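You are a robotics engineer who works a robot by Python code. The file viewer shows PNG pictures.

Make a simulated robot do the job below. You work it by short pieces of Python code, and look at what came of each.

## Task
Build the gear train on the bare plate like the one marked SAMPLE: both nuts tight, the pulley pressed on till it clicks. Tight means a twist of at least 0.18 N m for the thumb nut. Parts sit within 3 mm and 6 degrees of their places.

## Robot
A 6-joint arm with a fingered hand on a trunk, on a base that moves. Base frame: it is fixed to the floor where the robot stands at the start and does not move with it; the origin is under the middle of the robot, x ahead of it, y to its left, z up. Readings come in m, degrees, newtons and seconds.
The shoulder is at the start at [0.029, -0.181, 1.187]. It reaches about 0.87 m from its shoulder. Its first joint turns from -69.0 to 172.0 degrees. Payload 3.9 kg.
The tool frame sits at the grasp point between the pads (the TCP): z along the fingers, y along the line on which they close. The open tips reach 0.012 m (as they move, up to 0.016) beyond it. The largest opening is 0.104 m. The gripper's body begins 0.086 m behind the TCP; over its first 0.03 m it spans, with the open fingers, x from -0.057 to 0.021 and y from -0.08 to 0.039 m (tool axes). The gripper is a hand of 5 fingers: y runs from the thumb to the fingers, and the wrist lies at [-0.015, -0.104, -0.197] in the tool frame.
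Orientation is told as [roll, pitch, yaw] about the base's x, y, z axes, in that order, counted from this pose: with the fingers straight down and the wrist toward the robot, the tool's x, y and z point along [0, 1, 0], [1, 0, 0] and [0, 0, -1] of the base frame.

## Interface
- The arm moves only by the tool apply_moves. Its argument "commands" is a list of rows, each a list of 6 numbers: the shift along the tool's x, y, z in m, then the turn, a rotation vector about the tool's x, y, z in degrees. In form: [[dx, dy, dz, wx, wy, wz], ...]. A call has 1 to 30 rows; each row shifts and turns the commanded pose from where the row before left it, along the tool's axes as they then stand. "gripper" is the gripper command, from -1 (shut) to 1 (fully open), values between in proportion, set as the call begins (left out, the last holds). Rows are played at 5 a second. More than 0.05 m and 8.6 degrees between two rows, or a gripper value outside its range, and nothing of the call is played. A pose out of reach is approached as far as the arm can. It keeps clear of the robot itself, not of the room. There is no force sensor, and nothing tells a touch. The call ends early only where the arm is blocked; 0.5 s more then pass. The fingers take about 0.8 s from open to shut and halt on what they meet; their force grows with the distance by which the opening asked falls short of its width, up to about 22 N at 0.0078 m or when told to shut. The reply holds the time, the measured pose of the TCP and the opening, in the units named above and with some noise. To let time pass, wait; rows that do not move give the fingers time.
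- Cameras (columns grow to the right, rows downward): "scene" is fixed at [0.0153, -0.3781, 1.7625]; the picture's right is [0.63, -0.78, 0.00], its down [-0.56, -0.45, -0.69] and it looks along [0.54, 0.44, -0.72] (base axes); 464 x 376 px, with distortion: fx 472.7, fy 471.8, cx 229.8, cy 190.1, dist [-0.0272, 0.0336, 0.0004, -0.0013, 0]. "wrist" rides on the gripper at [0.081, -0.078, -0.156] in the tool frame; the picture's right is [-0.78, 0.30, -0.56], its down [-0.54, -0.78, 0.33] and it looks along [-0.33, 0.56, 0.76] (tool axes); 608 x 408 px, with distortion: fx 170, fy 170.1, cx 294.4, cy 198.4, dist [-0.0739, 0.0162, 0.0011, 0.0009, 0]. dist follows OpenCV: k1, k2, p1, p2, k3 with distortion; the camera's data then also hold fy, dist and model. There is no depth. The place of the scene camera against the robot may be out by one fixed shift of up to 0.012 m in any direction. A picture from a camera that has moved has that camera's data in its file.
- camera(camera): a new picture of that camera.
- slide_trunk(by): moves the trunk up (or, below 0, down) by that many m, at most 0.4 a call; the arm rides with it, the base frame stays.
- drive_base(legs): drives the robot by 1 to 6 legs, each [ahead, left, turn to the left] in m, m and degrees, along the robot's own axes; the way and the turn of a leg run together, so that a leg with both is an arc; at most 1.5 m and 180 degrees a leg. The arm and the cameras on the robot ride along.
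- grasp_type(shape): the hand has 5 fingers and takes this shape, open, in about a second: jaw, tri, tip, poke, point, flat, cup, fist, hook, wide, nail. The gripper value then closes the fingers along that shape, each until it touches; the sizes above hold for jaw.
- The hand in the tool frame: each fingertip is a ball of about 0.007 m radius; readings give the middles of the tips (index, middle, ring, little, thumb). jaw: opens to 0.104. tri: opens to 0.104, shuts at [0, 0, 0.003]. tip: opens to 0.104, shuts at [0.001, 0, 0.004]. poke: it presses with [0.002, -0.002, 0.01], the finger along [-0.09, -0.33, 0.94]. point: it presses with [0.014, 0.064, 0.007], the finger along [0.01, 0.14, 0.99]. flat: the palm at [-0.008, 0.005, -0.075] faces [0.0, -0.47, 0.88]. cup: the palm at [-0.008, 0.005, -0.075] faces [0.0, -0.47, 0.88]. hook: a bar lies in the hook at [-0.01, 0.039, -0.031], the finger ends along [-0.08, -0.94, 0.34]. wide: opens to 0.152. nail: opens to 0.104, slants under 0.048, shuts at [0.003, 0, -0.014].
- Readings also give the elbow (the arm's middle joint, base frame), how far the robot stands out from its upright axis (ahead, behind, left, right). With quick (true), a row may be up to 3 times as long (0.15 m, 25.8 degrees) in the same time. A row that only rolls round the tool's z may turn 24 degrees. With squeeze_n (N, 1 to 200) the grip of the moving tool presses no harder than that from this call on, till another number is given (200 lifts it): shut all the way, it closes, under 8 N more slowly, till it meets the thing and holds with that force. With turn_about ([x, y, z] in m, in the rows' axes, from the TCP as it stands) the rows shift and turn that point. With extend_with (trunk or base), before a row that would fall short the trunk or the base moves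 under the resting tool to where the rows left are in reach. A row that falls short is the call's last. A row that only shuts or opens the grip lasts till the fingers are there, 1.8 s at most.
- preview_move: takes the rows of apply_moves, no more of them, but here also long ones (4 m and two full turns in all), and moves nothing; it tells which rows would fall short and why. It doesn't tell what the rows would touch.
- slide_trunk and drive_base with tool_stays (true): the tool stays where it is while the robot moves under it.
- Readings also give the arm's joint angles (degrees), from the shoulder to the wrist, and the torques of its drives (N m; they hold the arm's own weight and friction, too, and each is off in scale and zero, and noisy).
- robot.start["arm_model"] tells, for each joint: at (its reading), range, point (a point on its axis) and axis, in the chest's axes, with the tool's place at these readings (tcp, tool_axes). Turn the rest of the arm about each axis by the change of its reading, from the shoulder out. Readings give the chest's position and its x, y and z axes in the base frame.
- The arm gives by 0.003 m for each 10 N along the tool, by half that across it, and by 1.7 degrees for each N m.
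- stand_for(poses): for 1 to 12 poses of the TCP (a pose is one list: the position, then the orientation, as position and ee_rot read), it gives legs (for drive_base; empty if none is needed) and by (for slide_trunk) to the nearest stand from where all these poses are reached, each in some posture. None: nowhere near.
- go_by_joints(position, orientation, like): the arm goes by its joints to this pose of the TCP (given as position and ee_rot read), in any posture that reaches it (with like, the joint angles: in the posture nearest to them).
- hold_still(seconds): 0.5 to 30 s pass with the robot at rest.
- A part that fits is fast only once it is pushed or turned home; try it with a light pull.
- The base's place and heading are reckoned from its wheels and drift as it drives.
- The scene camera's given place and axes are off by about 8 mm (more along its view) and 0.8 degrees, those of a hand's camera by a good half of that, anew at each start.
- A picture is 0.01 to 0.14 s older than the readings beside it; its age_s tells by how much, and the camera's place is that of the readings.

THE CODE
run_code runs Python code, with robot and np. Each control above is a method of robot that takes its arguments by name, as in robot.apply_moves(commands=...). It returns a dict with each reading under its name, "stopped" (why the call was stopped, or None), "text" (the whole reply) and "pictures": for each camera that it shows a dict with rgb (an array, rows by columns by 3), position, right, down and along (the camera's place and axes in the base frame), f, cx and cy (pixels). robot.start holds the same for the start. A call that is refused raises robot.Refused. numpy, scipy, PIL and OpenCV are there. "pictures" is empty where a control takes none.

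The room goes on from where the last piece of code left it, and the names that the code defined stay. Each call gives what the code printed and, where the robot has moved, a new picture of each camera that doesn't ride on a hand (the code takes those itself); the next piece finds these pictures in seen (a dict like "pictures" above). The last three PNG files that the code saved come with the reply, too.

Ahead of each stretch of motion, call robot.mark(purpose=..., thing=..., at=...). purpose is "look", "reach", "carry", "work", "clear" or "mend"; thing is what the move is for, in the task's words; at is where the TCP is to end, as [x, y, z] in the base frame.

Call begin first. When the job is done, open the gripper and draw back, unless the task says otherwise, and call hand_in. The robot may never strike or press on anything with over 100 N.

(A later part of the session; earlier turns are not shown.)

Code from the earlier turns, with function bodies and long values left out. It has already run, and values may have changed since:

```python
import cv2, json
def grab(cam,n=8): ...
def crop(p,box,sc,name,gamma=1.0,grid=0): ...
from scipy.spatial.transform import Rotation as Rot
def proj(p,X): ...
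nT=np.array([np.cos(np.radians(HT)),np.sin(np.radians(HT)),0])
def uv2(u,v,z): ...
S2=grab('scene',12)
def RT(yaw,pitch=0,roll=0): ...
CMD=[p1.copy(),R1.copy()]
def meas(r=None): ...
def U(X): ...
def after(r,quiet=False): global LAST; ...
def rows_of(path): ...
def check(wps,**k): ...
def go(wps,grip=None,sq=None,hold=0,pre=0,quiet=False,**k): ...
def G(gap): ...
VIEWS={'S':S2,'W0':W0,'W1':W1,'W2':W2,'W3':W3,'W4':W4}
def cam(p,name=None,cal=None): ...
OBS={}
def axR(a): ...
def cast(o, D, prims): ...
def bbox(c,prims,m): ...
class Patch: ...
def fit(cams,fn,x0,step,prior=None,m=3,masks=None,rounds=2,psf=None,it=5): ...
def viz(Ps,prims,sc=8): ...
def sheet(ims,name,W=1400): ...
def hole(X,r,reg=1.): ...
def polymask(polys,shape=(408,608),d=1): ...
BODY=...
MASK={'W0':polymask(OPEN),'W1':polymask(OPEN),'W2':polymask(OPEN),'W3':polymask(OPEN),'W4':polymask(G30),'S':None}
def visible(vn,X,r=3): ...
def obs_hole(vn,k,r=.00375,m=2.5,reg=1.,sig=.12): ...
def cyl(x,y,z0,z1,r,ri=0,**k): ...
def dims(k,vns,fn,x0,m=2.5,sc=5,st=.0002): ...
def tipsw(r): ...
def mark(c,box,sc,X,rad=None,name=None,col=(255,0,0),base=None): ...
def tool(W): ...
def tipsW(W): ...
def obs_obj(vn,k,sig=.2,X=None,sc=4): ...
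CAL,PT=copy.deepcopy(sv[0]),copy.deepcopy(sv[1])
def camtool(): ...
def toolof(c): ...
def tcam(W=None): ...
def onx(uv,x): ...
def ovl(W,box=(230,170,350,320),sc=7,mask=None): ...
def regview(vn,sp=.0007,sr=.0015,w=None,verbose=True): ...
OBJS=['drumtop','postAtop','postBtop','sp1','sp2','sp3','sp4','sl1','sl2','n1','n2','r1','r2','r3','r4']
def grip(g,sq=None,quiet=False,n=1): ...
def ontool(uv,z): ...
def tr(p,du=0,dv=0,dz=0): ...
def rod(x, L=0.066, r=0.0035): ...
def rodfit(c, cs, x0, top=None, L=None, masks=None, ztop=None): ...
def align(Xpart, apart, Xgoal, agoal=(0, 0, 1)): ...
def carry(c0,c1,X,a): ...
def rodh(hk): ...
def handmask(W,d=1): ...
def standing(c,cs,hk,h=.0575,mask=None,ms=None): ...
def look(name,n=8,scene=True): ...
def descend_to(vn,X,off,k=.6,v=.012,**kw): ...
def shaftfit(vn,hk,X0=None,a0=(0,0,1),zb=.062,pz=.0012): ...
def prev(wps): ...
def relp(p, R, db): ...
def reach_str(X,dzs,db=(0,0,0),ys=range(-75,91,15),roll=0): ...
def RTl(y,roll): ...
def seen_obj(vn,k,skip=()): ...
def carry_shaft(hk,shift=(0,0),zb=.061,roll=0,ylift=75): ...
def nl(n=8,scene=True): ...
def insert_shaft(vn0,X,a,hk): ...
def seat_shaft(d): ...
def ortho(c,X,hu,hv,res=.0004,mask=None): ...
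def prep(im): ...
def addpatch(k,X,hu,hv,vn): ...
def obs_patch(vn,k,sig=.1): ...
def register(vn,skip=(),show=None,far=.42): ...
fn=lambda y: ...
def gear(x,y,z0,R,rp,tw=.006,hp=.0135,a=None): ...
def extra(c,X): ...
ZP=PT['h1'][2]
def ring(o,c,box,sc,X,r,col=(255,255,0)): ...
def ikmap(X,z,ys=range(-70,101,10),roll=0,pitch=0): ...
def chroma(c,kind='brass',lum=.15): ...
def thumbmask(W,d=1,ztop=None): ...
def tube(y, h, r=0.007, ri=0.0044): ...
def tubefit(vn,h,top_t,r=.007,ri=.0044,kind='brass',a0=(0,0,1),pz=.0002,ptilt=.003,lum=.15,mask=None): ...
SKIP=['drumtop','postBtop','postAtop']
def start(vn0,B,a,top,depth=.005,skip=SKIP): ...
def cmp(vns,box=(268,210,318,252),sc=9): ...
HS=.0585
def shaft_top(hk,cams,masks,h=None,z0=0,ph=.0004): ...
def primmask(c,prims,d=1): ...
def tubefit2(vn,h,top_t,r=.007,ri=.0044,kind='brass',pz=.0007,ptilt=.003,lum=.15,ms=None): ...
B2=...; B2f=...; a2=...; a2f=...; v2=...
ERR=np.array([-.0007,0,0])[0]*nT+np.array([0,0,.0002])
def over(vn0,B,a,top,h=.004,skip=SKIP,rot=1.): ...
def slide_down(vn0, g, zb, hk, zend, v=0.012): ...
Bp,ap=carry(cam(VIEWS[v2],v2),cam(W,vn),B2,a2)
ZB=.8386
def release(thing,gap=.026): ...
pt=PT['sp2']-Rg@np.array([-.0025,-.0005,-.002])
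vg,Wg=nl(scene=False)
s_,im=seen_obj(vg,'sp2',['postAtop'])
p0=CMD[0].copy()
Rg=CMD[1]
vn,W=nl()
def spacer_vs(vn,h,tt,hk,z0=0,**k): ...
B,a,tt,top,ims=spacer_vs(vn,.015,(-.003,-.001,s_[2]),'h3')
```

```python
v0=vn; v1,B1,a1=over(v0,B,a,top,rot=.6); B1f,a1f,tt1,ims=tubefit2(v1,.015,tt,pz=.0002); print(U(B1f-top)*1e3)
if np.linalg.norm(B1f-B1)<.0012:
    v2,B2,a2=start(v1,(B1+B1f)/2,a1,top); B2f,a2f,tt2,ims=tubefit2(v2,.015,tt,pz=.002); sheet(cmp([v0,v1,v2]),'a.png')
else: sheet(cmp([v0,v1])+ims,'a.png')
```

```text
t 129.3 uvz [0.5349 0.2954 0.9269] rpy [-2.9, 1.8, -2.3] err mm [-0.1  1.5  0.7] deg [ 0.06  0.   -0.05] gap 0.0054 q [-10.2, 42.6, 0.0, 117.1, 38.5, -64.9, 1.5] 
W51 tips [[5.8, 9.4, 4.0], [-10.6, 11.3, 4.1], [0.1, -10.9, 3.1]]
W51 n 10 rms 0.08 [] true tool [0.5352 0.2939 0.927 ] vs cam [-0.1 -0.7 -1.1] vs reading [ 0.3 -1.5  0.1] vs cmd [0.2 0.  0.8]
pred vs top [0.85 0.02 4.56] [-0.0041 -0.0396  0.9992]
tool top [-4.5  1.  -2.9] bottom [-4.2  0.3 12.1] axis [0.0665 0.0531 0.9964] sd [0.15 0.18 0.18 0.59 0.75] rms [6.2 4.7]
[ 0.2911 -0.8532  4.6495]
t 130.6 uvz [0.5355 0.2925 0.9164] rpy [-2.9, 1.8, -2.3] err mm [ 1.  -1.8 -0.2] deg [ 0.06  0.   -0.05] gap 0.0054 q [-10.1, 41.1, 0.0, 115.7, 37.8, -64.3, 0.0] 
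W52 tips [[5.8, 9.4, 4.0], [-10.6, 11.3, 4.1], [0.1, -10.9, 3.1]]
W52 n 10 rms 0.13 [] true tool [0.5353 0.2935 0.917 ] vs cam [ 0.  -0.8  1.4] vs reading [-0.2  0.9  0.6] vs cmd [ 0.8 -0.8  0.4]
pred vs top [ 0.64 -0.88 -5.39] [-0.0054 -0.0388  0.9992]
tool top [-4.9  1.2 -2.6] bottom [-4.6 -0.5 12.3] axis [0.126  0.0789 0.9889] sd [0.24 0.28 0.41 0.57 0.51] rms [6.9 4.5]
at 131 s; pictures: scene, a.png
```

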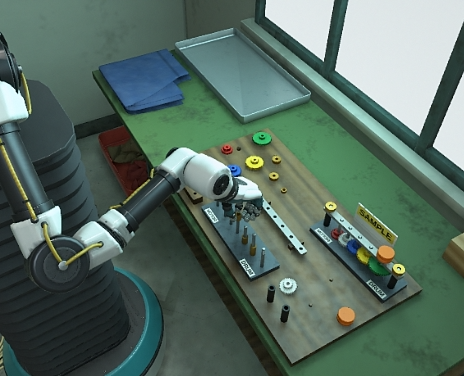

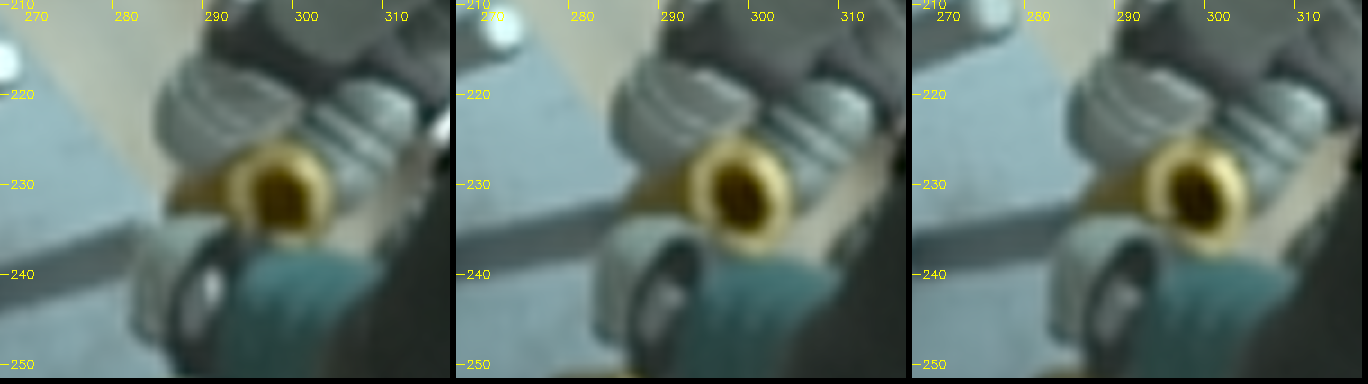

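```python
vn=slide_down(v2,(B2f+a2f*.008+B2+a2*.008)/2,B2[2],'h3',ZP+.0003); W=VIEWS[vn]; Bp,ap=carry(cam(VIEWS[v2],v2),cam(W,vn),B2,a2); print(U(Bp-PT['h3'])*1e3)
sheet([ovl(W,(255,190,345,270),9)],'a.png')
```

```text
off axis [ 0.9 -1.6] down 52.6
t 132.6 uvz [0.5332 0.2951 0.8652] rpy [-3.0, 1.7, -2.4] err mm [-0.4 -0.5  1.2] deg [ 0.   -0.12 -0.15] gap 0.0043 q [-9.4, 33.3, 0.0, 108.4, 34.2, -60.6, -7.5] 
W53 tips [[6.2, 7.9, 4.3], [-10.6, 11.3, 4.1], [-1.1, -12.5, 2.9]]
W53 n 9 rms 0.11 [] true tool [0.5343 0.2964 0.8652] vs cam [0.3 0.1 0.7] vs reading [1.1 1.4 0. ] vs cmd [0.6 0.9 1.2]
[-0.0139  1.8109  1.1207]
at 133 s; pictures: scene, a.png
```

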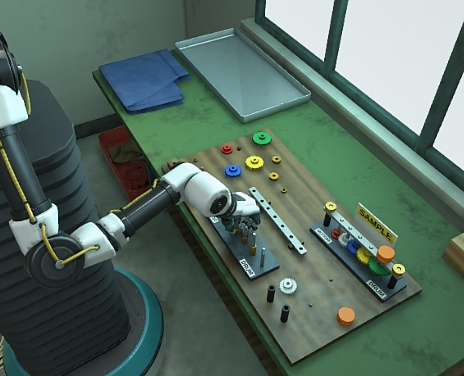

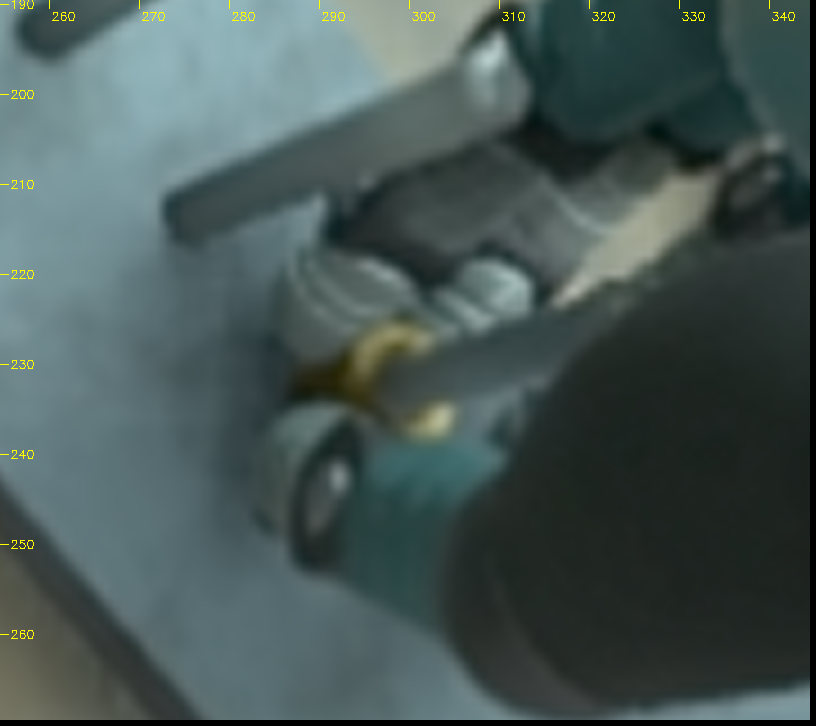

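```python
release('15 mm spacer')
def RTp(y,px=-2.5): return RT(y)@Rot.from_euler('x',px,degrees=True).as_matrix()
robot.mark(purpose='reach',thing='shortest spacer',at=tr(PT['sp1'],dz=.003).tolist())
Rg=RTp(20); pt=PT['sp1']-Rg@np.array([-.0025,-.0005,.003])
r=go([(np.r_[CMD[0][:2],.935],CMD[1],.02),(uv2(.62,.33,.93),RTp(20)),(tr(pt,dz=.035),Rg,.03),(tr(pt,dz=.012),Rg,.012)])
vn,W=nl(12); s_,im=seen_obj(vn,'sp1',SKIP)
c=cam(W,vn); x,ims=dims('sp1',[vn,'W3','S'],lambda x:[cyl(x[0],x[1],ZB+x[2],ZB+x[3],x[4],x[5])],[*PT['sp1'][:2],0,.0075,.007,.0044],sc=5)
sheet([im,ovl(W,(220,165,345,290),6)]+ims,'a.png')
```

```text
t 137.3 uvz [0.7228 0.3652 0.8603] rpy [0.0, -2.3, -2.3] err mm [ 2.   1.9 -0.4] deg [-0.07  0.19 -0.1 ] gap 0.0243 q [28.1, 12.7, 0.0, 67.6, 26.5, -59.4, -24.5] 
W54 tips [[6.0, 20.0, 4.7], [-10.9, 20.5, 3.5], [0.1, -20.9, 2.7]]
W54 n 5 rms 0.05 [] true tool [0.7225 0.3648 0.8613] vs cam [-0.9  0.6 -0.7] vs reading [-0.3 -0.4  1. ] vs cmd [1.7 1.5 0.6]
sp1 seen [-3.2 -2.9 15.5] map [-3.4 -3.2 15.5]
sp1 ['W54', 'W3', 'S'] uv [0.7217 0.3609] [-0.9  7.   7.1  4.8] +- [0.16 0.06 0.42 0.19 0.12 0.1 ] rms [8.2 6.4 9.2]
at 137 s; pictures: scene, a.png
```

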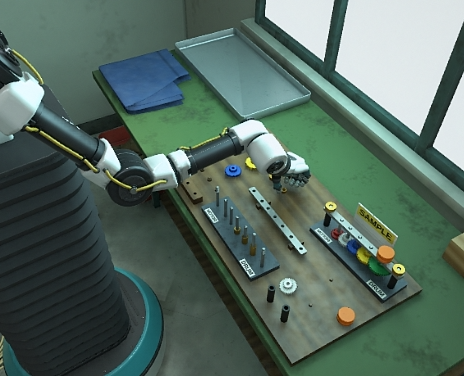

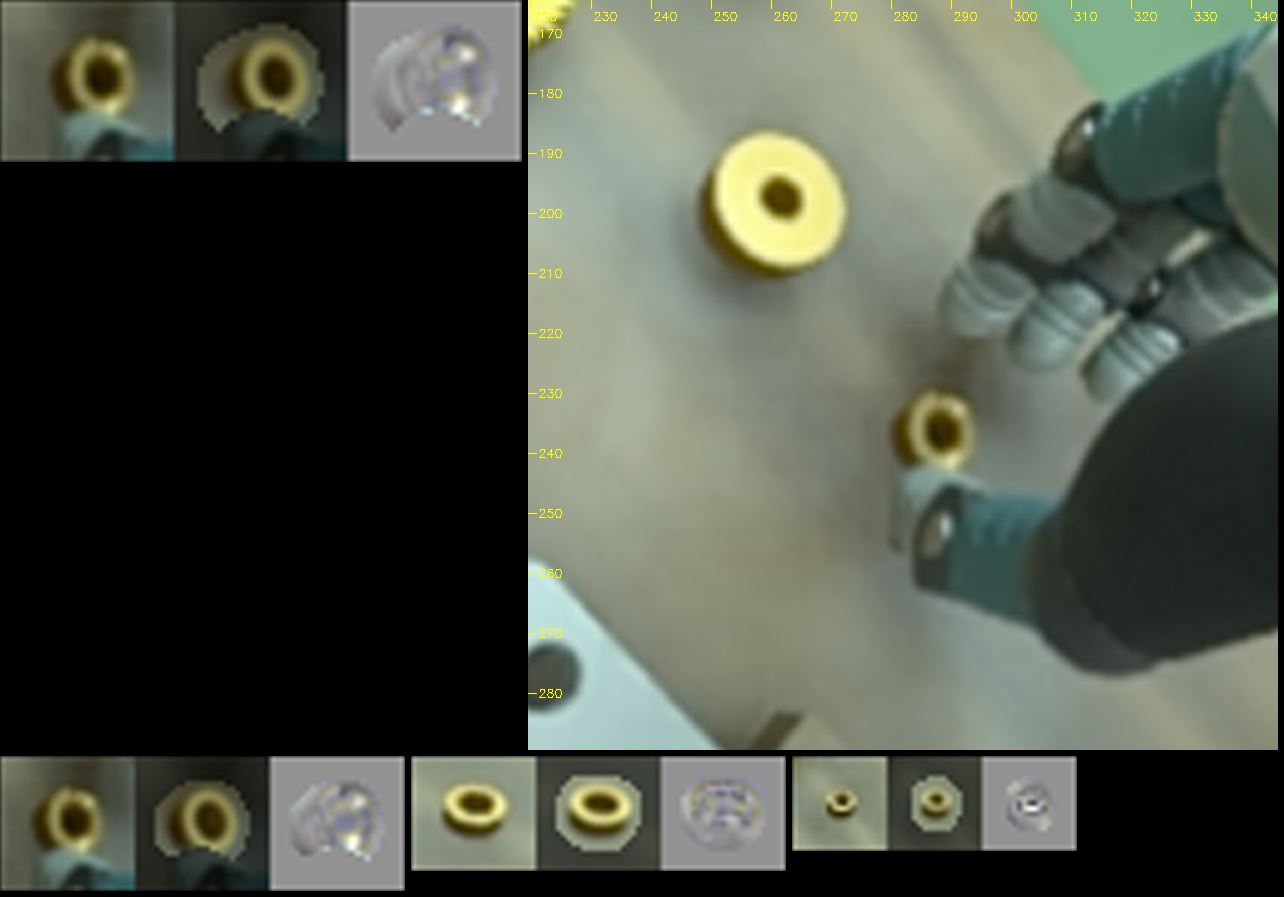

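```python
print(W['tq']); r=descend_to(vn,PT['sp1'],(-.0028,0,.0028),k=.3,v=.005)
vg,Wg=nl(10); s_,im=seen_obj(vg,'sp1',SKIP); print(Wg['tq'],r['fingertips'])
u=proj(cam(S2),PT['sp1'])[0].astype(int)
sheet([im,ovl(Wg,(265,200,325,260),10),crop(Wg['S'],(u[0]-18,u[1]-20,u[0]+22,u[1]+12),14,None,.7,10)],'a.png')
```

```text
[11.91, 3.91, 1.72, 6.56, -0.81, 0.97, -0.02]
t 138.5 uvz [0.7211 0.3627 0.852 ] rpy [-0.2, -2.6, -2.3] err mm [ 1.4 -0.2  3.7] deg [-0.15 -0.16 -0.11] gap 0.0248 q [28.2, 12.7, 0.0, 65.5, 26.9, -57.7, -25.5] 
W55 tips [[6.0, 20.0, 4.7], [-10.9, 20.5, 3.5], [0.1, -20.9, 2.7]]
W55 n 5 rms 0.04 [] true tool [0.7212 0.3634 0.8513] vs cam [ 0.2  0.6 -0.6] vs reading [ 0.1  0.6 -0.7] vs cmd [1.5 0.4 2.9]
sp1 seen [-2.3 -0.9  5.5] map [-2.4 -1.   5.5]
[9.54, 3.99, 2.04, 4.71, -0.52, 0.65, -0.21] [[0.006, 0.02, 0.0047], [-0.0109, 0.0205, 0.0035], [-0.0279, 0.0207, -0.0001], [-0.0433, 0.0223, -0.0113], [0.0001, -0.0209, 0.0027]]
at 138 s; pictures: scene, a.png
```

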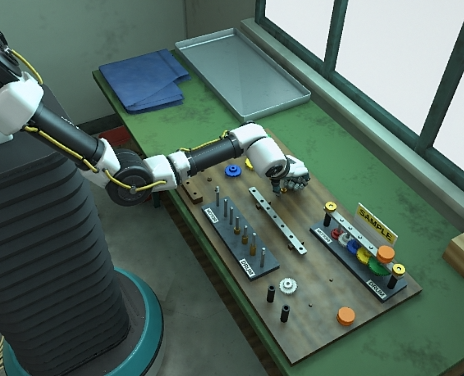

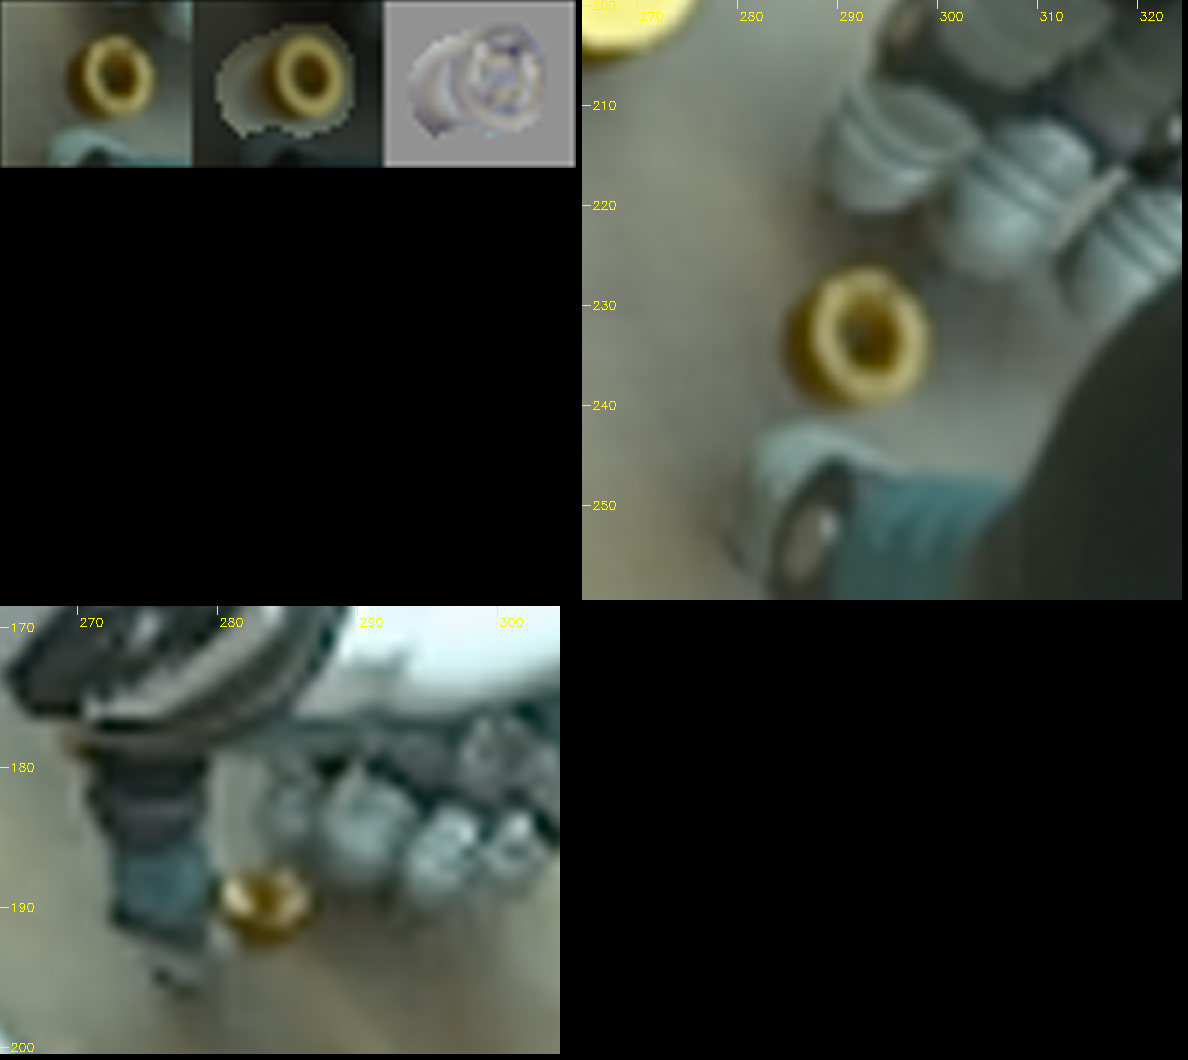

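```python
r=go([(tr(CMD[0],0,0,.002),CMD[1])]); print(r['joint torques'])
r=grip(-1,5); print(r['joint torques']); vh,Wh=nl(8); c=register(vh,skip=['sp1',*SKIP])
sheet([ovl(Wg,(270,210,320,255),11),ovl(Wh,(270,210,320,255),11),crop(Wh['S'],(u[0]-18,u[1]-20,u[0]+22,u[1]+12),14,None,.7,10)],'a.png')
```

```text
t 139.8 uvz [0.7196 0.3635 0.8516] rpy [0.0, -2.4, -2.4] err mm [-0.1  0.6  1.3] deg [-0.03  0.09 -0.2 ] gap 0.0248 q [27.6, 12.7, 0.0, 66.5, 26.9, -58.0, -25.2] 
[10.58, 4.37, 1.74, 5.87, -0.61, 0.59, 0.02]
t 141.4 uvz [0.7197 0.3637 0.8518] rpy [-0.1, -2.5, -2.2] err mm [0.  0.8 1.5] deg [-0.09 -0.03 -0.  ] gap 0.0016 q [27.6, 12.7, 0.0, 66.5, 26.9, -58.0, -25.2] 
[10.48, 4.0, 1.94, 6.14, -0.82, 0.53, 0.0]
W56 tips [[6.4, 6.7, 5.5], [-11.6, 9.9, 4.3], [-0.1, -11.9, 4.2]]
W56 n 5 rms 0.07 [] true tool [0.7198 0.3637 0.8516] vs cam [-1.7 -0.6  0.1] vs reading [ 0.1  0.  -0.2] vs cmd [0.1 0.8 1.2]
at 141 s; pictures: scene, a.png
```

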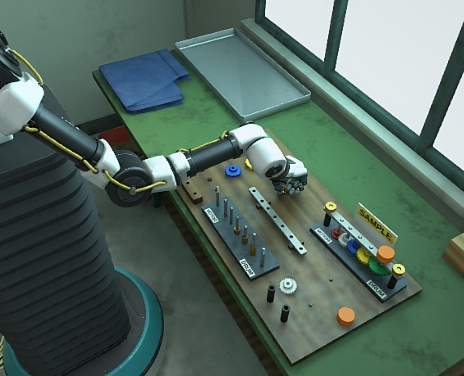

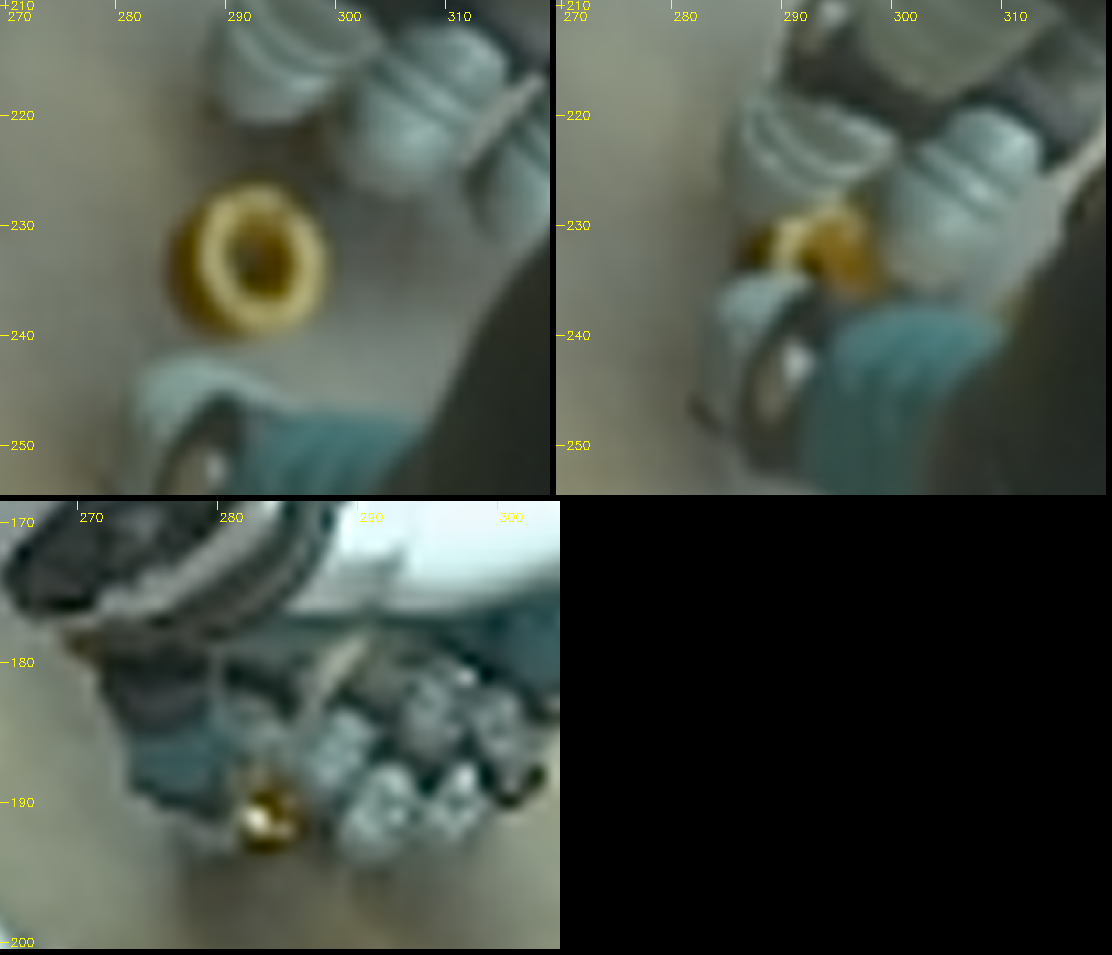

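```python
Wh2=grab('wrist',24); Sh2=grab('scene',8)
sheet([crop(Wh2,(280,220,306,245),26,None,.6,5),crop(Sh2,(274,182,292,198),36,None,.6,5)],'a.png')
p,R=toolof(c); best=[]
m=thumbmask(Wh,0); cc=dict(c); cc['rgb']=Wh2['rgb']; cs=cam(Sh2)
def ringp(y): a=np.array([y[3]*40,y[4]*40,1]); return [dict(c=np.array(y[:3]),a=a,z0=-.00375,z1=.00375,r=.007,ri=.0044,reg=.2)]
tp=p+Wh['tips']@R.T; m2=m|primmask(c,[dict(ball=tp[0]+R@[-.001,.001,-.001],r=.005)],0)
for t_ in[(0,0),(.5,0),(-.5,0),(0,.5),(0,-.5)]:
    y,s2,Ps,rms=fit([chroma(cc),chroma(cs)],ringp,[*tr(PT['sp1'],dz=-.003),t_[0]/40,t_[1]/40],[.0002]*3+[.001]*2,masks=[m2,None],prior=[.003,.003,.002,.02,.02],rounds=3,m=2); a=np.r_[y[3:]*40,1]; a/=np.linalg.norm(a)
    print((R.T@(y[:3]-p)*1e3).round(1),(R.T@a).round(2),rms.round(1))
```

```text
[-4.7 -2.1  7.9] [ 0.17 -0.15 -0.97] [5.5 4. ]
[-6.2  1.   8.4] [ 0.17  0.33 -0.93] [5.6 4.5]
[-4.7 -1.1  8.7] [ 0.23 -0.37 -0.9 ] [5.7 4.1]
[-4.8 -2.1  7.9] [ 0.2  -0.16 -0.97] [5.5 4.1]
[-5.3 -2.3  7.3] [-0.09  0.3  -0.95] [5.8 3.9]
at 141 s; pictures: a.png
```

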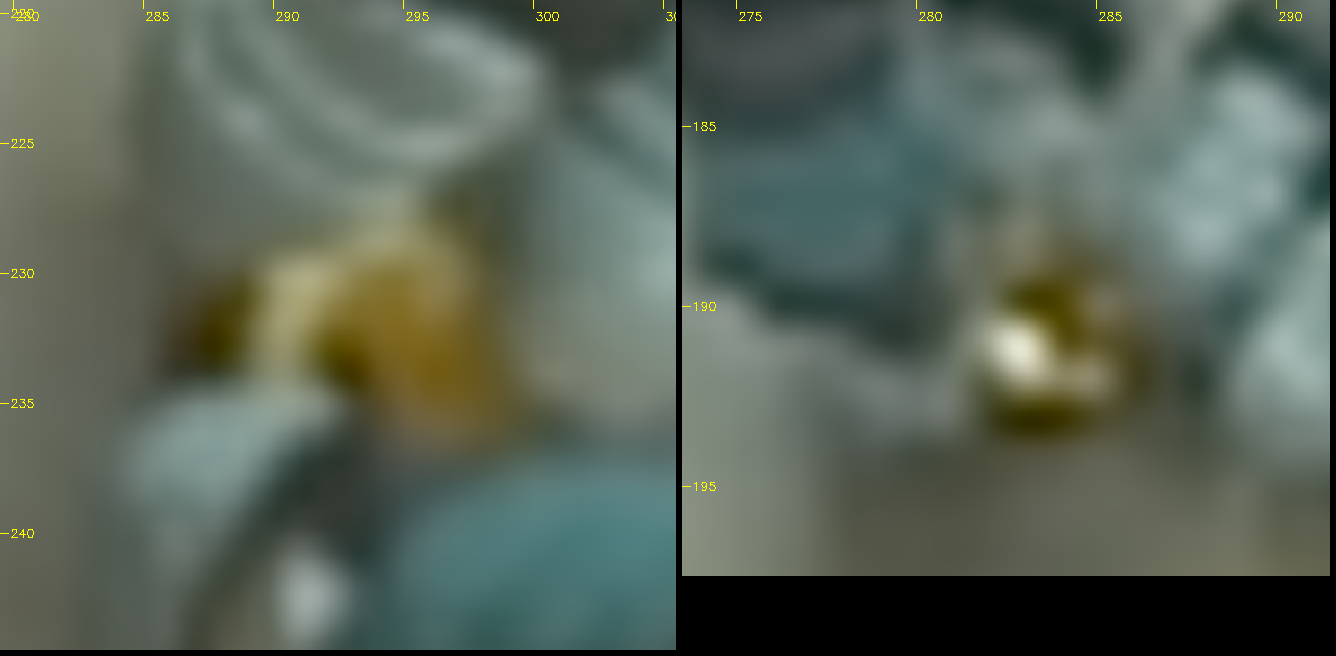

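```python
robot.mark(purpose='mend',thing='shortest spacer',at=tr(CMD[0],dz=.022).tolist())
r=grip(G(.03),quiet=True)
r=go([(tr(CMD[0],dz=.024),RT(20),.012)])
r=after(robot.grasp_type(shape='nail')); print(r['fingertips'])
r=grip(G(.024)); print(r['fingertips'])
vn,W=nl(10); c=register(vn,skip=['sp1',*SKIP]); p,R=toolof(c); u=proj(cam(S2),PT['sp1'])[0].astype(int)
o=ovl(W,(255,185,345,275),8); mark(c,(255,185,345,275),8,p+W['tips'][[0,4]]@R.T,.007,base=o); mark(c,(255,185,345,275),8,PT['sp1'],.007,base=o,col=(255,0,255))
sheet([o,crop(W['S'],(u[0]-22,u[1]-28,u[0]+22,u[1]+10),14,None,.7,10)],'a.png')
```

```text
t 144.0 uvz [0.7193 0.3647 0.8753] rpy [0.1, -0.2, -2.3] err mm [-0.4  1.8  1. ] deg [ 0.16 -0.15 -0.1 ] gap 0.0302 q [28.7, 12.8, 0.0, 69.8, 25.0, -64.0, -22.8] 
t 144.9 uvz [0.7191 0.3645 0.8749] rpy [0.2, -0.1, -2.3] err mm [-0.6  1.6  0.6] deg [ 0.22 -0.03 -0.1 ] gap 0.0969 q [28.6, 12.8, 0.0, 69.8, 25.1, -64.0, -22.8] 
[[0.0001, 0.0572, 0.0023], [-0.0094, -0.0041, -0.043], [-0.0255, -0.007, -0.0517], [-0.0373, -0.0086, -0.0574], [-0.0006, -0.0587, 0.0026]]
t 147.4 uvz [0.719  0.3646 0.8748] rpy [0.2, -0.2, -2.3] err mm [-0.6  1.7  0.5] deg [ 0.26 -0.12 -0.1 ] gap 0.0228 q [28.7, 12.8, 0.0, 69.7, 25.1, -64.0, -22.8] 
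[[0.0015, 0.0182, -0.013], [-0.0096, -0.0039, -0.0471], [-0.0246, -0.0062, -0.0551], [-0.0366, -0.0079, -0.0629], [0.0017, -0.0202, -0.0155]]
W57 tips [[1.5, 18.2, -13.0], [-9.6, -3.9, -47.1], [1.7, -20.2, -15.5]]
W57 n 6 rms 0.07 [] true tool [0.7186 0.3635 0.8744] vs cam [-0.1  0.2  0.3] vs reading [-0.4 -1.1 -0.4] vs cmd [-1.1  0.6  0.1]
at 147 s; pictures: scene, a.png
```

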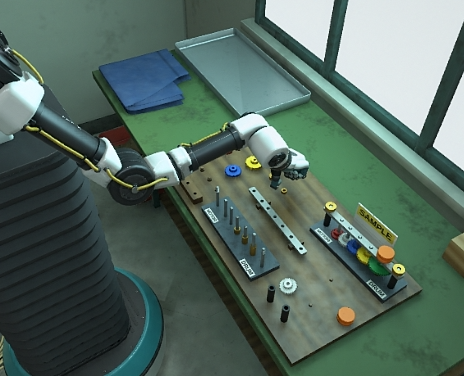

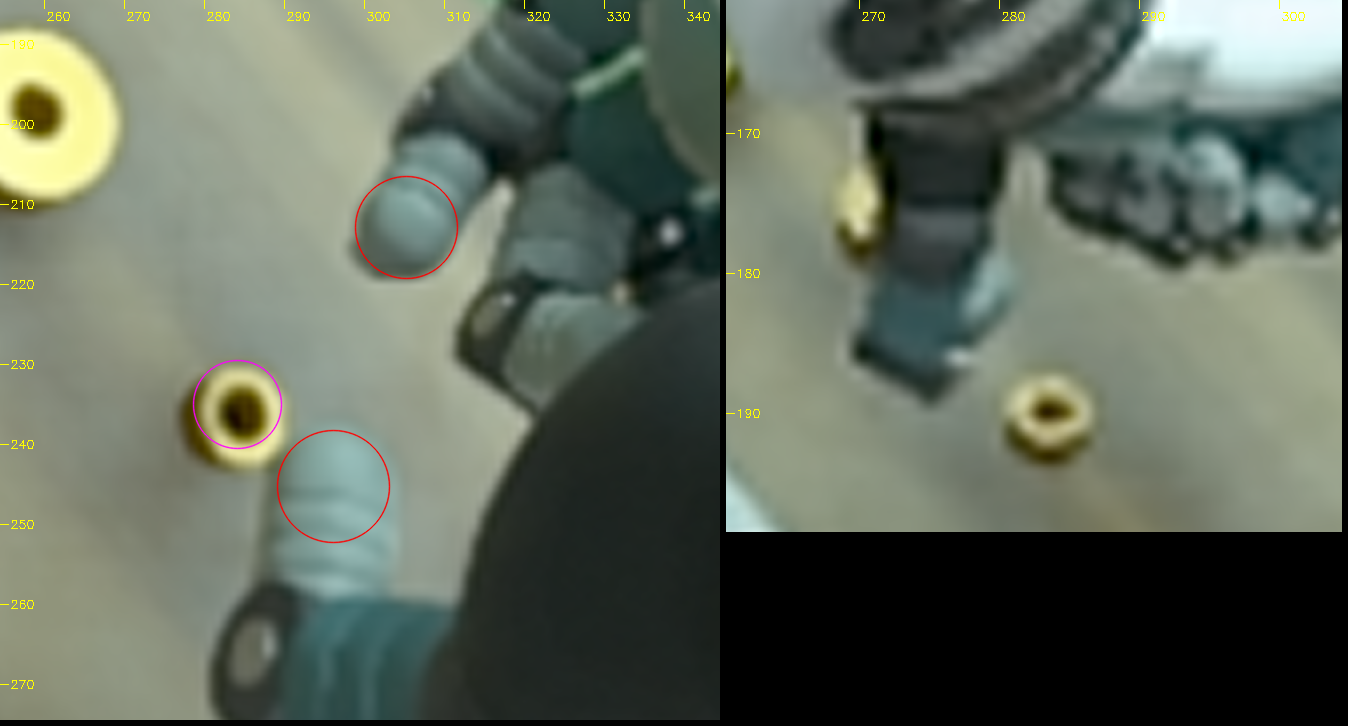

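```python
_hm=handmask
def handmask(W,d=1):
    if W['tips'][4][2]>-.008: return _hm(W,d)
    c=tcam(W); T=W['tips']; polys=[BODY,[(310,224),(318,202),(314,200),(322,192),(340,190),(340,235),(316,236)]]; th=np.linspace(0,2*np.pi,14)
    def circ(X,r): X=np.array(X); u=proj(c,X)[0]; return u+np.c_[np.cos(th),np.sin(th)]*r/np.linalg.norm(X-c['position'])*170
    def hull(*a): polys.append(cv2.convexHull(np.concatenate(a).astype(np.float32))[:,0].round())
    hull(circ(T[0],.007),circ(T[0]+[0,.025,-.025],.011)); hull(circ(T[4],.007),circ(T[4]+[0,-.024,-.002],.01)); hull(circ(T[4]+[0,-.024,-.002],.01),circ(T[4]+[0,-.028,-.04],.014))
    return polymask(polys,d=d)
MASK[vn]=handmask(W); im,x=obs_obj(vn,'sp1',sc=6); OBS.pop((vn,'sp1')); 
for key in [k for k in OBS if k[1]=='sp1']: OBS.pop(key)
PT['sp1']=np.r_[x[:2],PT['sp1'][2]]; print(U(PT['sp1']),onx((287,266),.009)*1e3)
robot.mark(purpose='reach',thing='shortest spacer',at=np.r_[PT['sp1'][:2],.83].tolist())
mid=(W['tips'][0]+W['tips'][4])/2; r=descend_to(vn,np.r_[PT['sp1'][:2],.8382+.0065],mid,k=.3,v=.01)
vg,Wg=nl(10); s_,im=seen_obj(vg,'sp1',SKIP); print(Wg['tq'],W['tq'])
sheet([im,ovl(Wg,(270,195,335,275),9),crop(Wg['S'],(u[0]-22,u[1]-28,u[0]+22,u[1]+10),14,None,.7,10)],'a.png')
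```

```text
[0.7209 0.359  0.8457] [  9.     -43.4685 -24.0215]
t 149.0 uvz [0.7242 0.3582 0.8313] rpy [0.2, -0.2, -2.3] err mm [1.5 0.6 0.9] deg [ 0.26 -0.12 -0.1 ] gap 0.0236 q [30.7, 12.3, 0.0, 58.8, 26.8, -56.0, -27.5] 
W58 tips [[2.0, 18.4, -14.2], [-9.6, -3.9, -47.1], [1.7, -20.2, -15.5]]
W58 n 5 rms 0.06 [] true tool [0.7228 0.3583 0.8315] vs cam [-0.1  0.6 -0.2] vs reading [-1.4  0.1  0.2] vs cmd [0.1 0.6 1.1]
sp1 seen [  1.7  -1.9 -14.2] map [  1.4  -1.6 -14.2]
[11.08, 3.1, 1.73, 6.33, -0.67, 0.67, 0.05] [11.61, 4.05, 1.74, 6.83, -0.68, 0.86, 0.05]
at 149 s; pictures: scene, a.png
```

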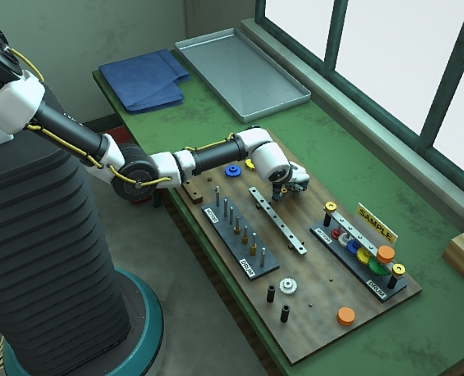

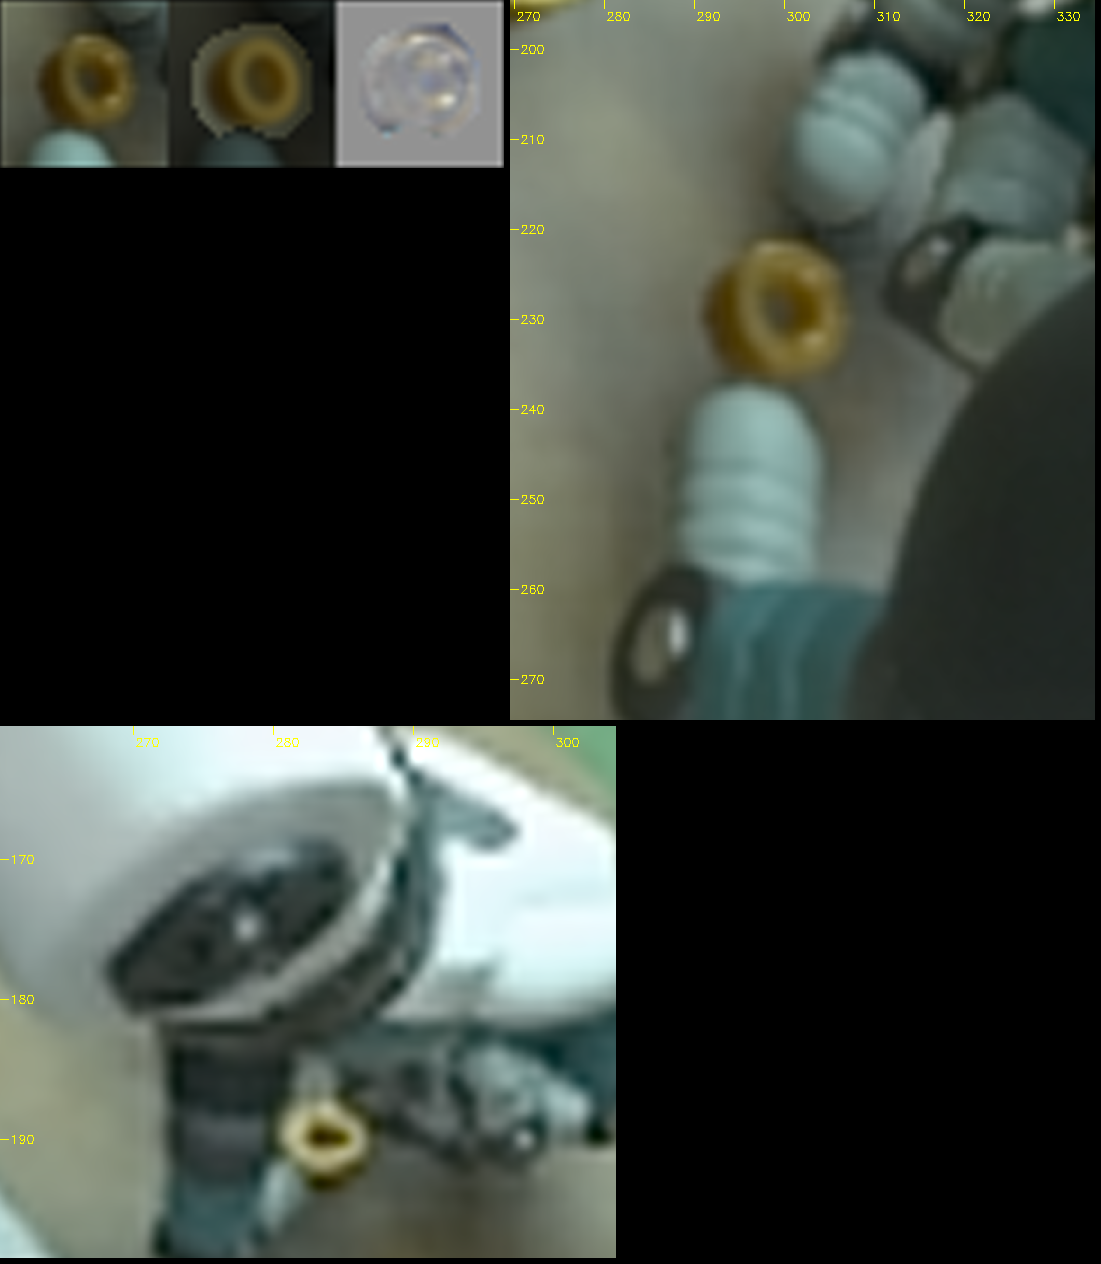

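```python
r=go([(tr(CMD[0],dz=-.0022),CMD[1])]); print(r['fingertips'][0],r['fingertips'][4],r['joint torques'])
r=grip(-1,5); vh,Wh=nl(12); c=register(vh,skip=['sp1',*SKIP]); print(Wh['tq'])
sheet([ovl(Wg,(280,205,325,255),11),ovl(Wh,(280,205,325,255),11),crop(Wh['S'],(u[0]-14,u[1]-12,u[0]+14,u[1]+12),20,None,.7,10)],'a.png')
```

```text
t 149.4 uvz [0.7244 0.3585 0.8314] rpy [0.2, -0.2, -2.4] err mm [1.7 0.9 3.2] deg [ 0.26 -0.12 -0.2 ] gap 0.0237 q [31.0, 12.2, 0.0, 58.2, 26.8, -55.6, -27.7] 
[0.0024, 0.0182, -0.0136] [0.0017, -0.0202, -0.0155] [10.42, 2.99, 1.87, 5.02, -0.47, 0.76, -0.09]
t 150.1 uvz [0.724  0.3588 0.8309] rpy [0.1, -0.5, -2.4] err mm [1.3 1.1 2.7] deg [ 0.26 -0.44 -0.2 ] gap 0.0131 q [31.1, 12.2, 0.0, 58.0, 26.9, -55.5, -27.8] 
W59 tips [[2.9, 12.1, -14.1], [-9.6, -3.9, -47.1], [2.1, -15.1, -15.7]]
W59 n 5 rms 0.05 [] true tool [0.7245 0.3594 0.8309] vs cam [-1.1  0.5 -0.3] vs reading [0.5 0.7 0. ] vs cmd [1.8 1.8 2.7]
[9.73, 3.6, 1.79, 4.52, -0.82, 0.11, -0.08]
at 150 s; pictures: scene, a.png
```

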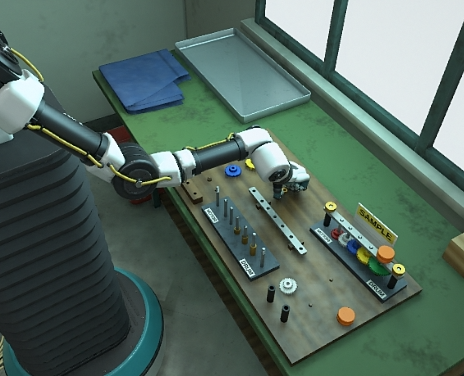

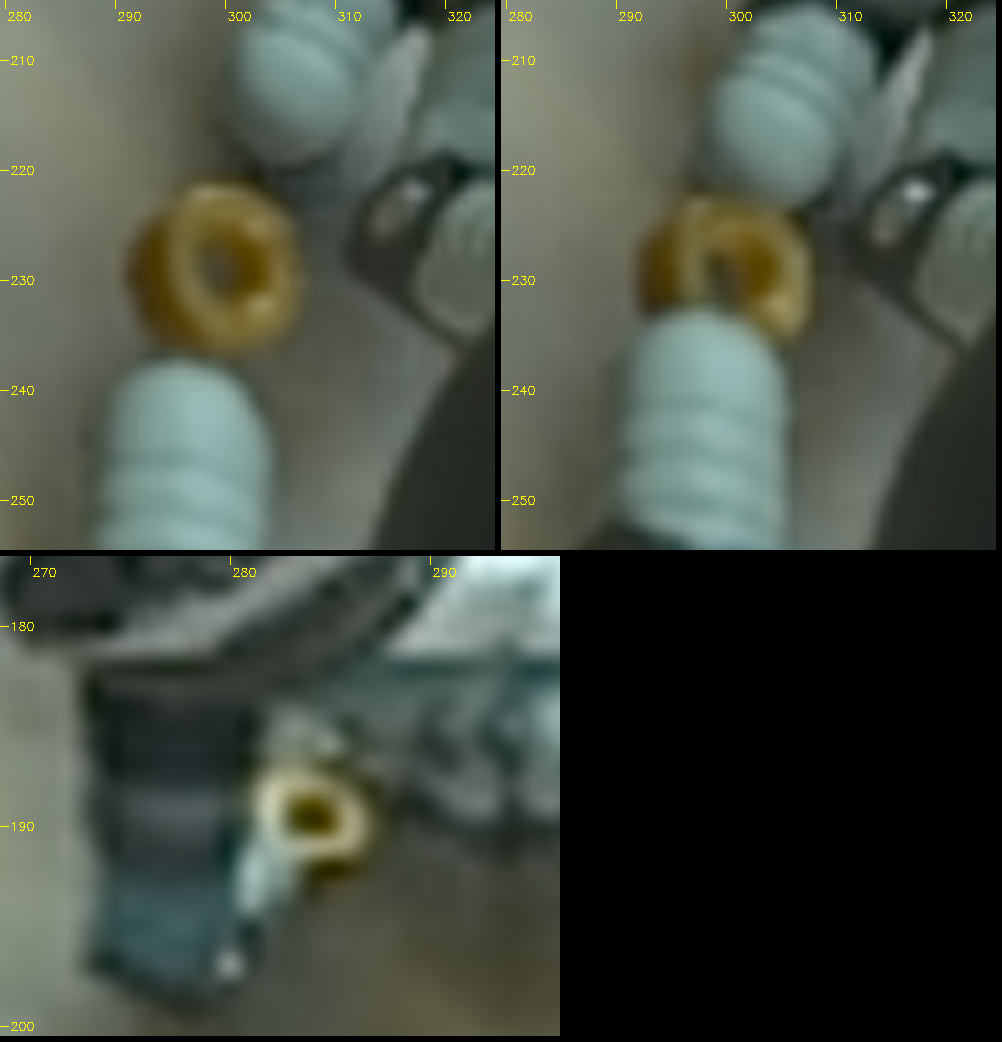

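```python
OBJS.remove('sp1'); p0=CMD[0].copy(); Rg=CMD[1]; R2_=RT(40)
robot.mark(purpose='carry',thing='shortest spacer',at=tr(PT['h2'],dz=.01).tolist())
pt=tr(PT['h2'],dz=HS+.013)-R2_@np.array([.001,-.001,-.0067])
r=go([(tr(p0,dz=.024),Rg,.008),(tr(p0,-.03,0,.07),RT(24),.025),(uv2(.60,.335,.922),RT(35),.03),(pt,R2_,.02)])
vn,W=nl(12); c=register(vn,skip=SKIP); p,R=toolof(c); u=proj(cam(S2),p)[0].astype(int)
sheet([ovl(Wh,(280,205,325,255),10),ovl(W,(260,205,325,260),10),crop(W['S'],(u[0]-16,u[1]-16,u[0]+16,u[1]+20),14,None,.7,10)],'a.png')
```

```text
t 154.0 uvz [0.5385 0.3221 0.9158] rpy [0.2, 0.1, 17.6] err mm [ 0.7 -0.2 -1.2] deg [ 0.09  0.21 -0.2 ] gap 0.0103 q [-5.5, 42.4, 0.0, 112.5, 56.6, -66.7, -22.4] 
W60 tips [[4.1, 10.9, -14.1], [-8.0, -3.5, -53.8], [2.5, -13.6, -15.7]]
W60 n 6 rms 0.12 [] true tool [0.5381 0.3229 0.9169] vs cam [-0.2  0.6 -1.3] vs reading [-0.5  0.8  1.1] vs cmd [ 0.2  0.7 -0.1]
at 154 s; pictures: scene, a.png
```

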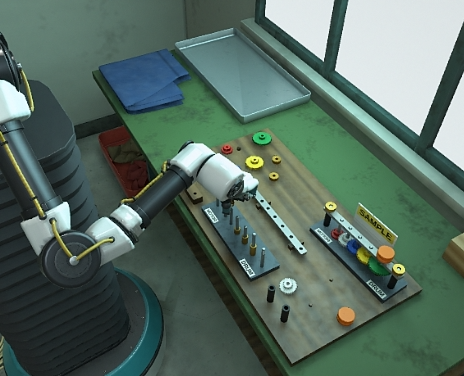

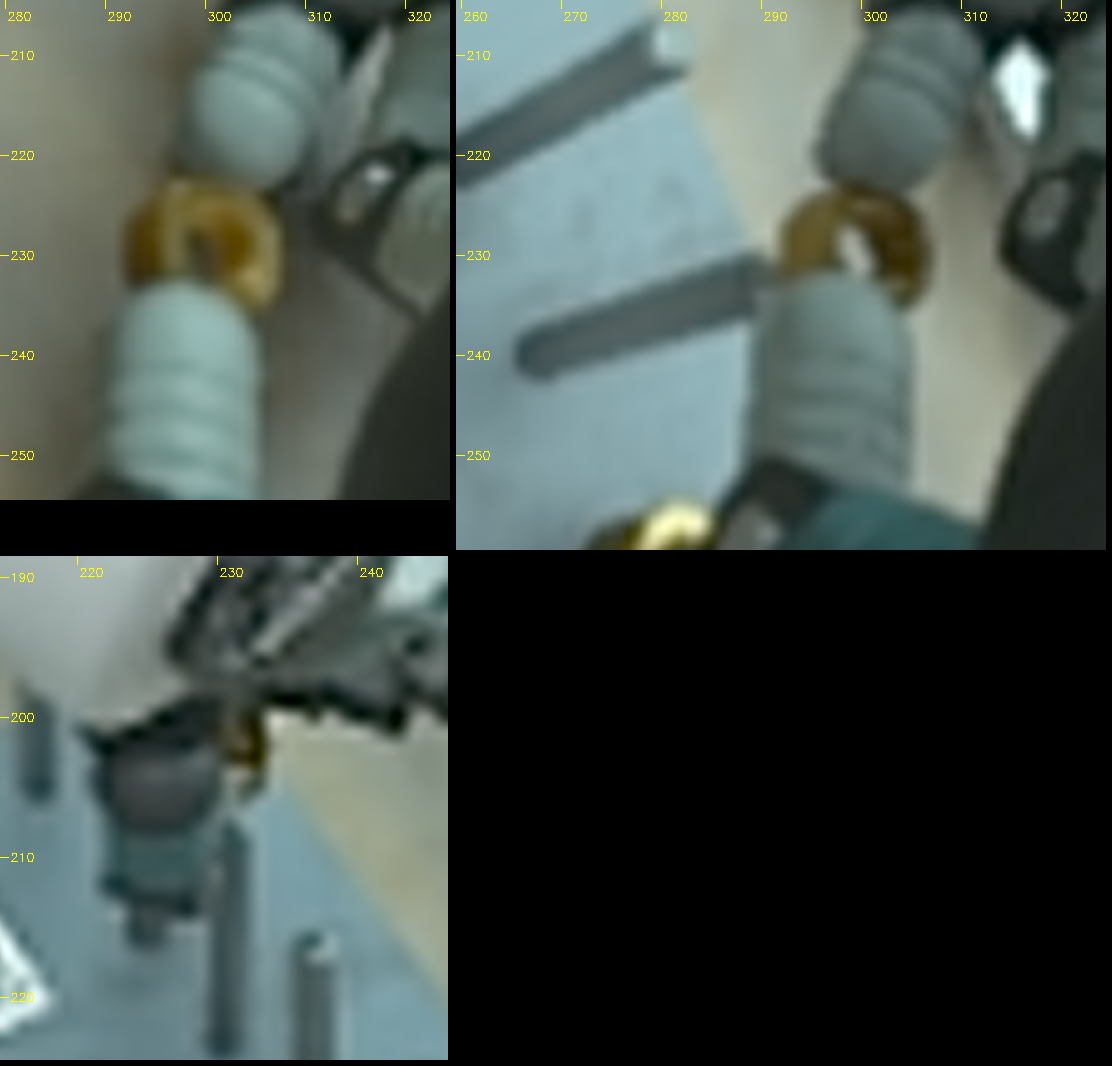

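```python
_cast=cast
def cast(o,D,prims):
    ID,B,best=_cast(o,D,prims)
    for i,P in enumerate(prims):
        if P.get('thru'):
            h=np.where(ID==3*i+3)[0]; R=axR(P.get('a',(0,0,1))); oo=R.T@(o-P['c']); d=D[h]@R; t=(P['z0']-oo[2])/d[:,2]; k=h[(oo[0]+t*d[:,0])**2+(oo[1]+t*d[:,1])**2<P['ri']**2]; ID[k]=3*len(prims)+1; B[k]=0
    return ID,B,best
def ringp(y,ri=.0045): a=np.array([y[3]*40,y[4]*40,1]); return [dict(c=np.array(y[:3]),a=a,z0=-.00375,z1=.00375,r=.007,ri=ri,reg=.3,thru=1)]
_model=Patch.model
def _m2(s,prims,full=False): return _model(s,prims+([dict(ball=np.array([0,0,-5.]),r=1e-4,ctx=1)] if any(P.get('thru') for P in prims) else []),full)
Patch.model=_m2
def ringfit(vn,ct,a0=(0,0,1),n=24):
    W=VIEWS[vn]; c=cam(W,vn); p,R=toolof(c); tp=p+W['tips']@R.T
    m=primmask(c,[dict(ball=tp[4]+R@[-.0015,-.0005,0],r=.0072),dict(ball=tp[4]+R@[-.0015,-.006,0],r=.0078),dict(ball=tp[0]+R@[-.0005,.0005,0],r=.0066)],0)
    y,s2,Ps,rms=fit([c],ringp,[*(p+R@np.array(ct)),a0[0]/40,a0[1]/40],[.0002]*3+[.0008]*2,masks=[m],prior=[.003,.003,.0002,.01,.01],rounds=3,m=1.2); a=np.r_[y[3:]*40,1]; a/=np.linalg.norm(a)
    print('centre',(R.T@(y[:3]-p)*1e3).round(1),'axis tool',(R.T@a).round(3),'sd',(s2*1e3).round(2),rms.round(1)); return y[:3],a,viz(Ps,ringp(y),12)
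VIEWS[vn]['rgb']=(grab('wrist',24)['rgb']*2+VIEWS[vn]['rgb'])/3
_,_,i0=ringfit(vg,(.0017,-.0019,-.0105))
_,_,i1=ringfit(vh,(.001,-.0015,-.011))
C_,a,i2=ringfit(vn,(.001,-.0015,-.0115))
sheet(i0+i1+i2+[crop(VIEWS[vn],(286,217,312,241),22,None,.6,5)],'a.png',1000)
```

```text
Traceback (most recent call last):
  File "code105", line 16, in ringfit
    y,s2,Ps,rms=fit([c],ringp,[*(p+R@np.array(ct)),a0[0]/40,a0[1]/40],[.0002]*3+[.0008]*2,masks=[m],prior=[.003,.003,.0002,.01,.01],rounds=3,m=1.2); a=np.r_[y[3:]*40,1]; a/=np.linalg.norm(a)
                ~~~^^^^^^^^^^^^^^^^^^^^^^^^^^^^^^^^^^^^^^^^^^^^^^^^^^^^^^^^^^^^^^^^^^^^^^^^^^^^^^^^^^^^^^^^^^^^^^^^^^^^^^^^^^^^^^^^^^^^^^^^^^^^^^^^
  File "code28", line 63, in fit
    es=[P.model(fn(x)) for P in Ps]
        ~~~~~~~^^^^^^^
  File "code105", line 11, in _m2
    def _m2(s,prims,full=False): return _model(s,prims+([dict(ball=np.array([0,0,-5.]),r=1e-4,ctx=1)] if any(P.get('thru') for P in prims) else []),full)
                                        ~~~~~~^^^^^^^^^^^^^^^^^^^^^^^^^^^^^^^^^^^^^^^^^^^^^^^^^^^^^^^^^^^^^^^^^^^^^^^^^^^^^^^^^^^^^^^^^^^^^^^^^^^^^^^^^^^
  File "code28", line 49, in model
    else: cols+=[m,m*B[:,0],m*B[:,1]]; k=prims[(i-1)//3].get('reg',1.); reg+=[1e-2,k,k]
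                                         ~~~~~^^^^^^^^^^
IndexError: list index out of range
at 154 s; pictures: none, as the robot has not moved
```

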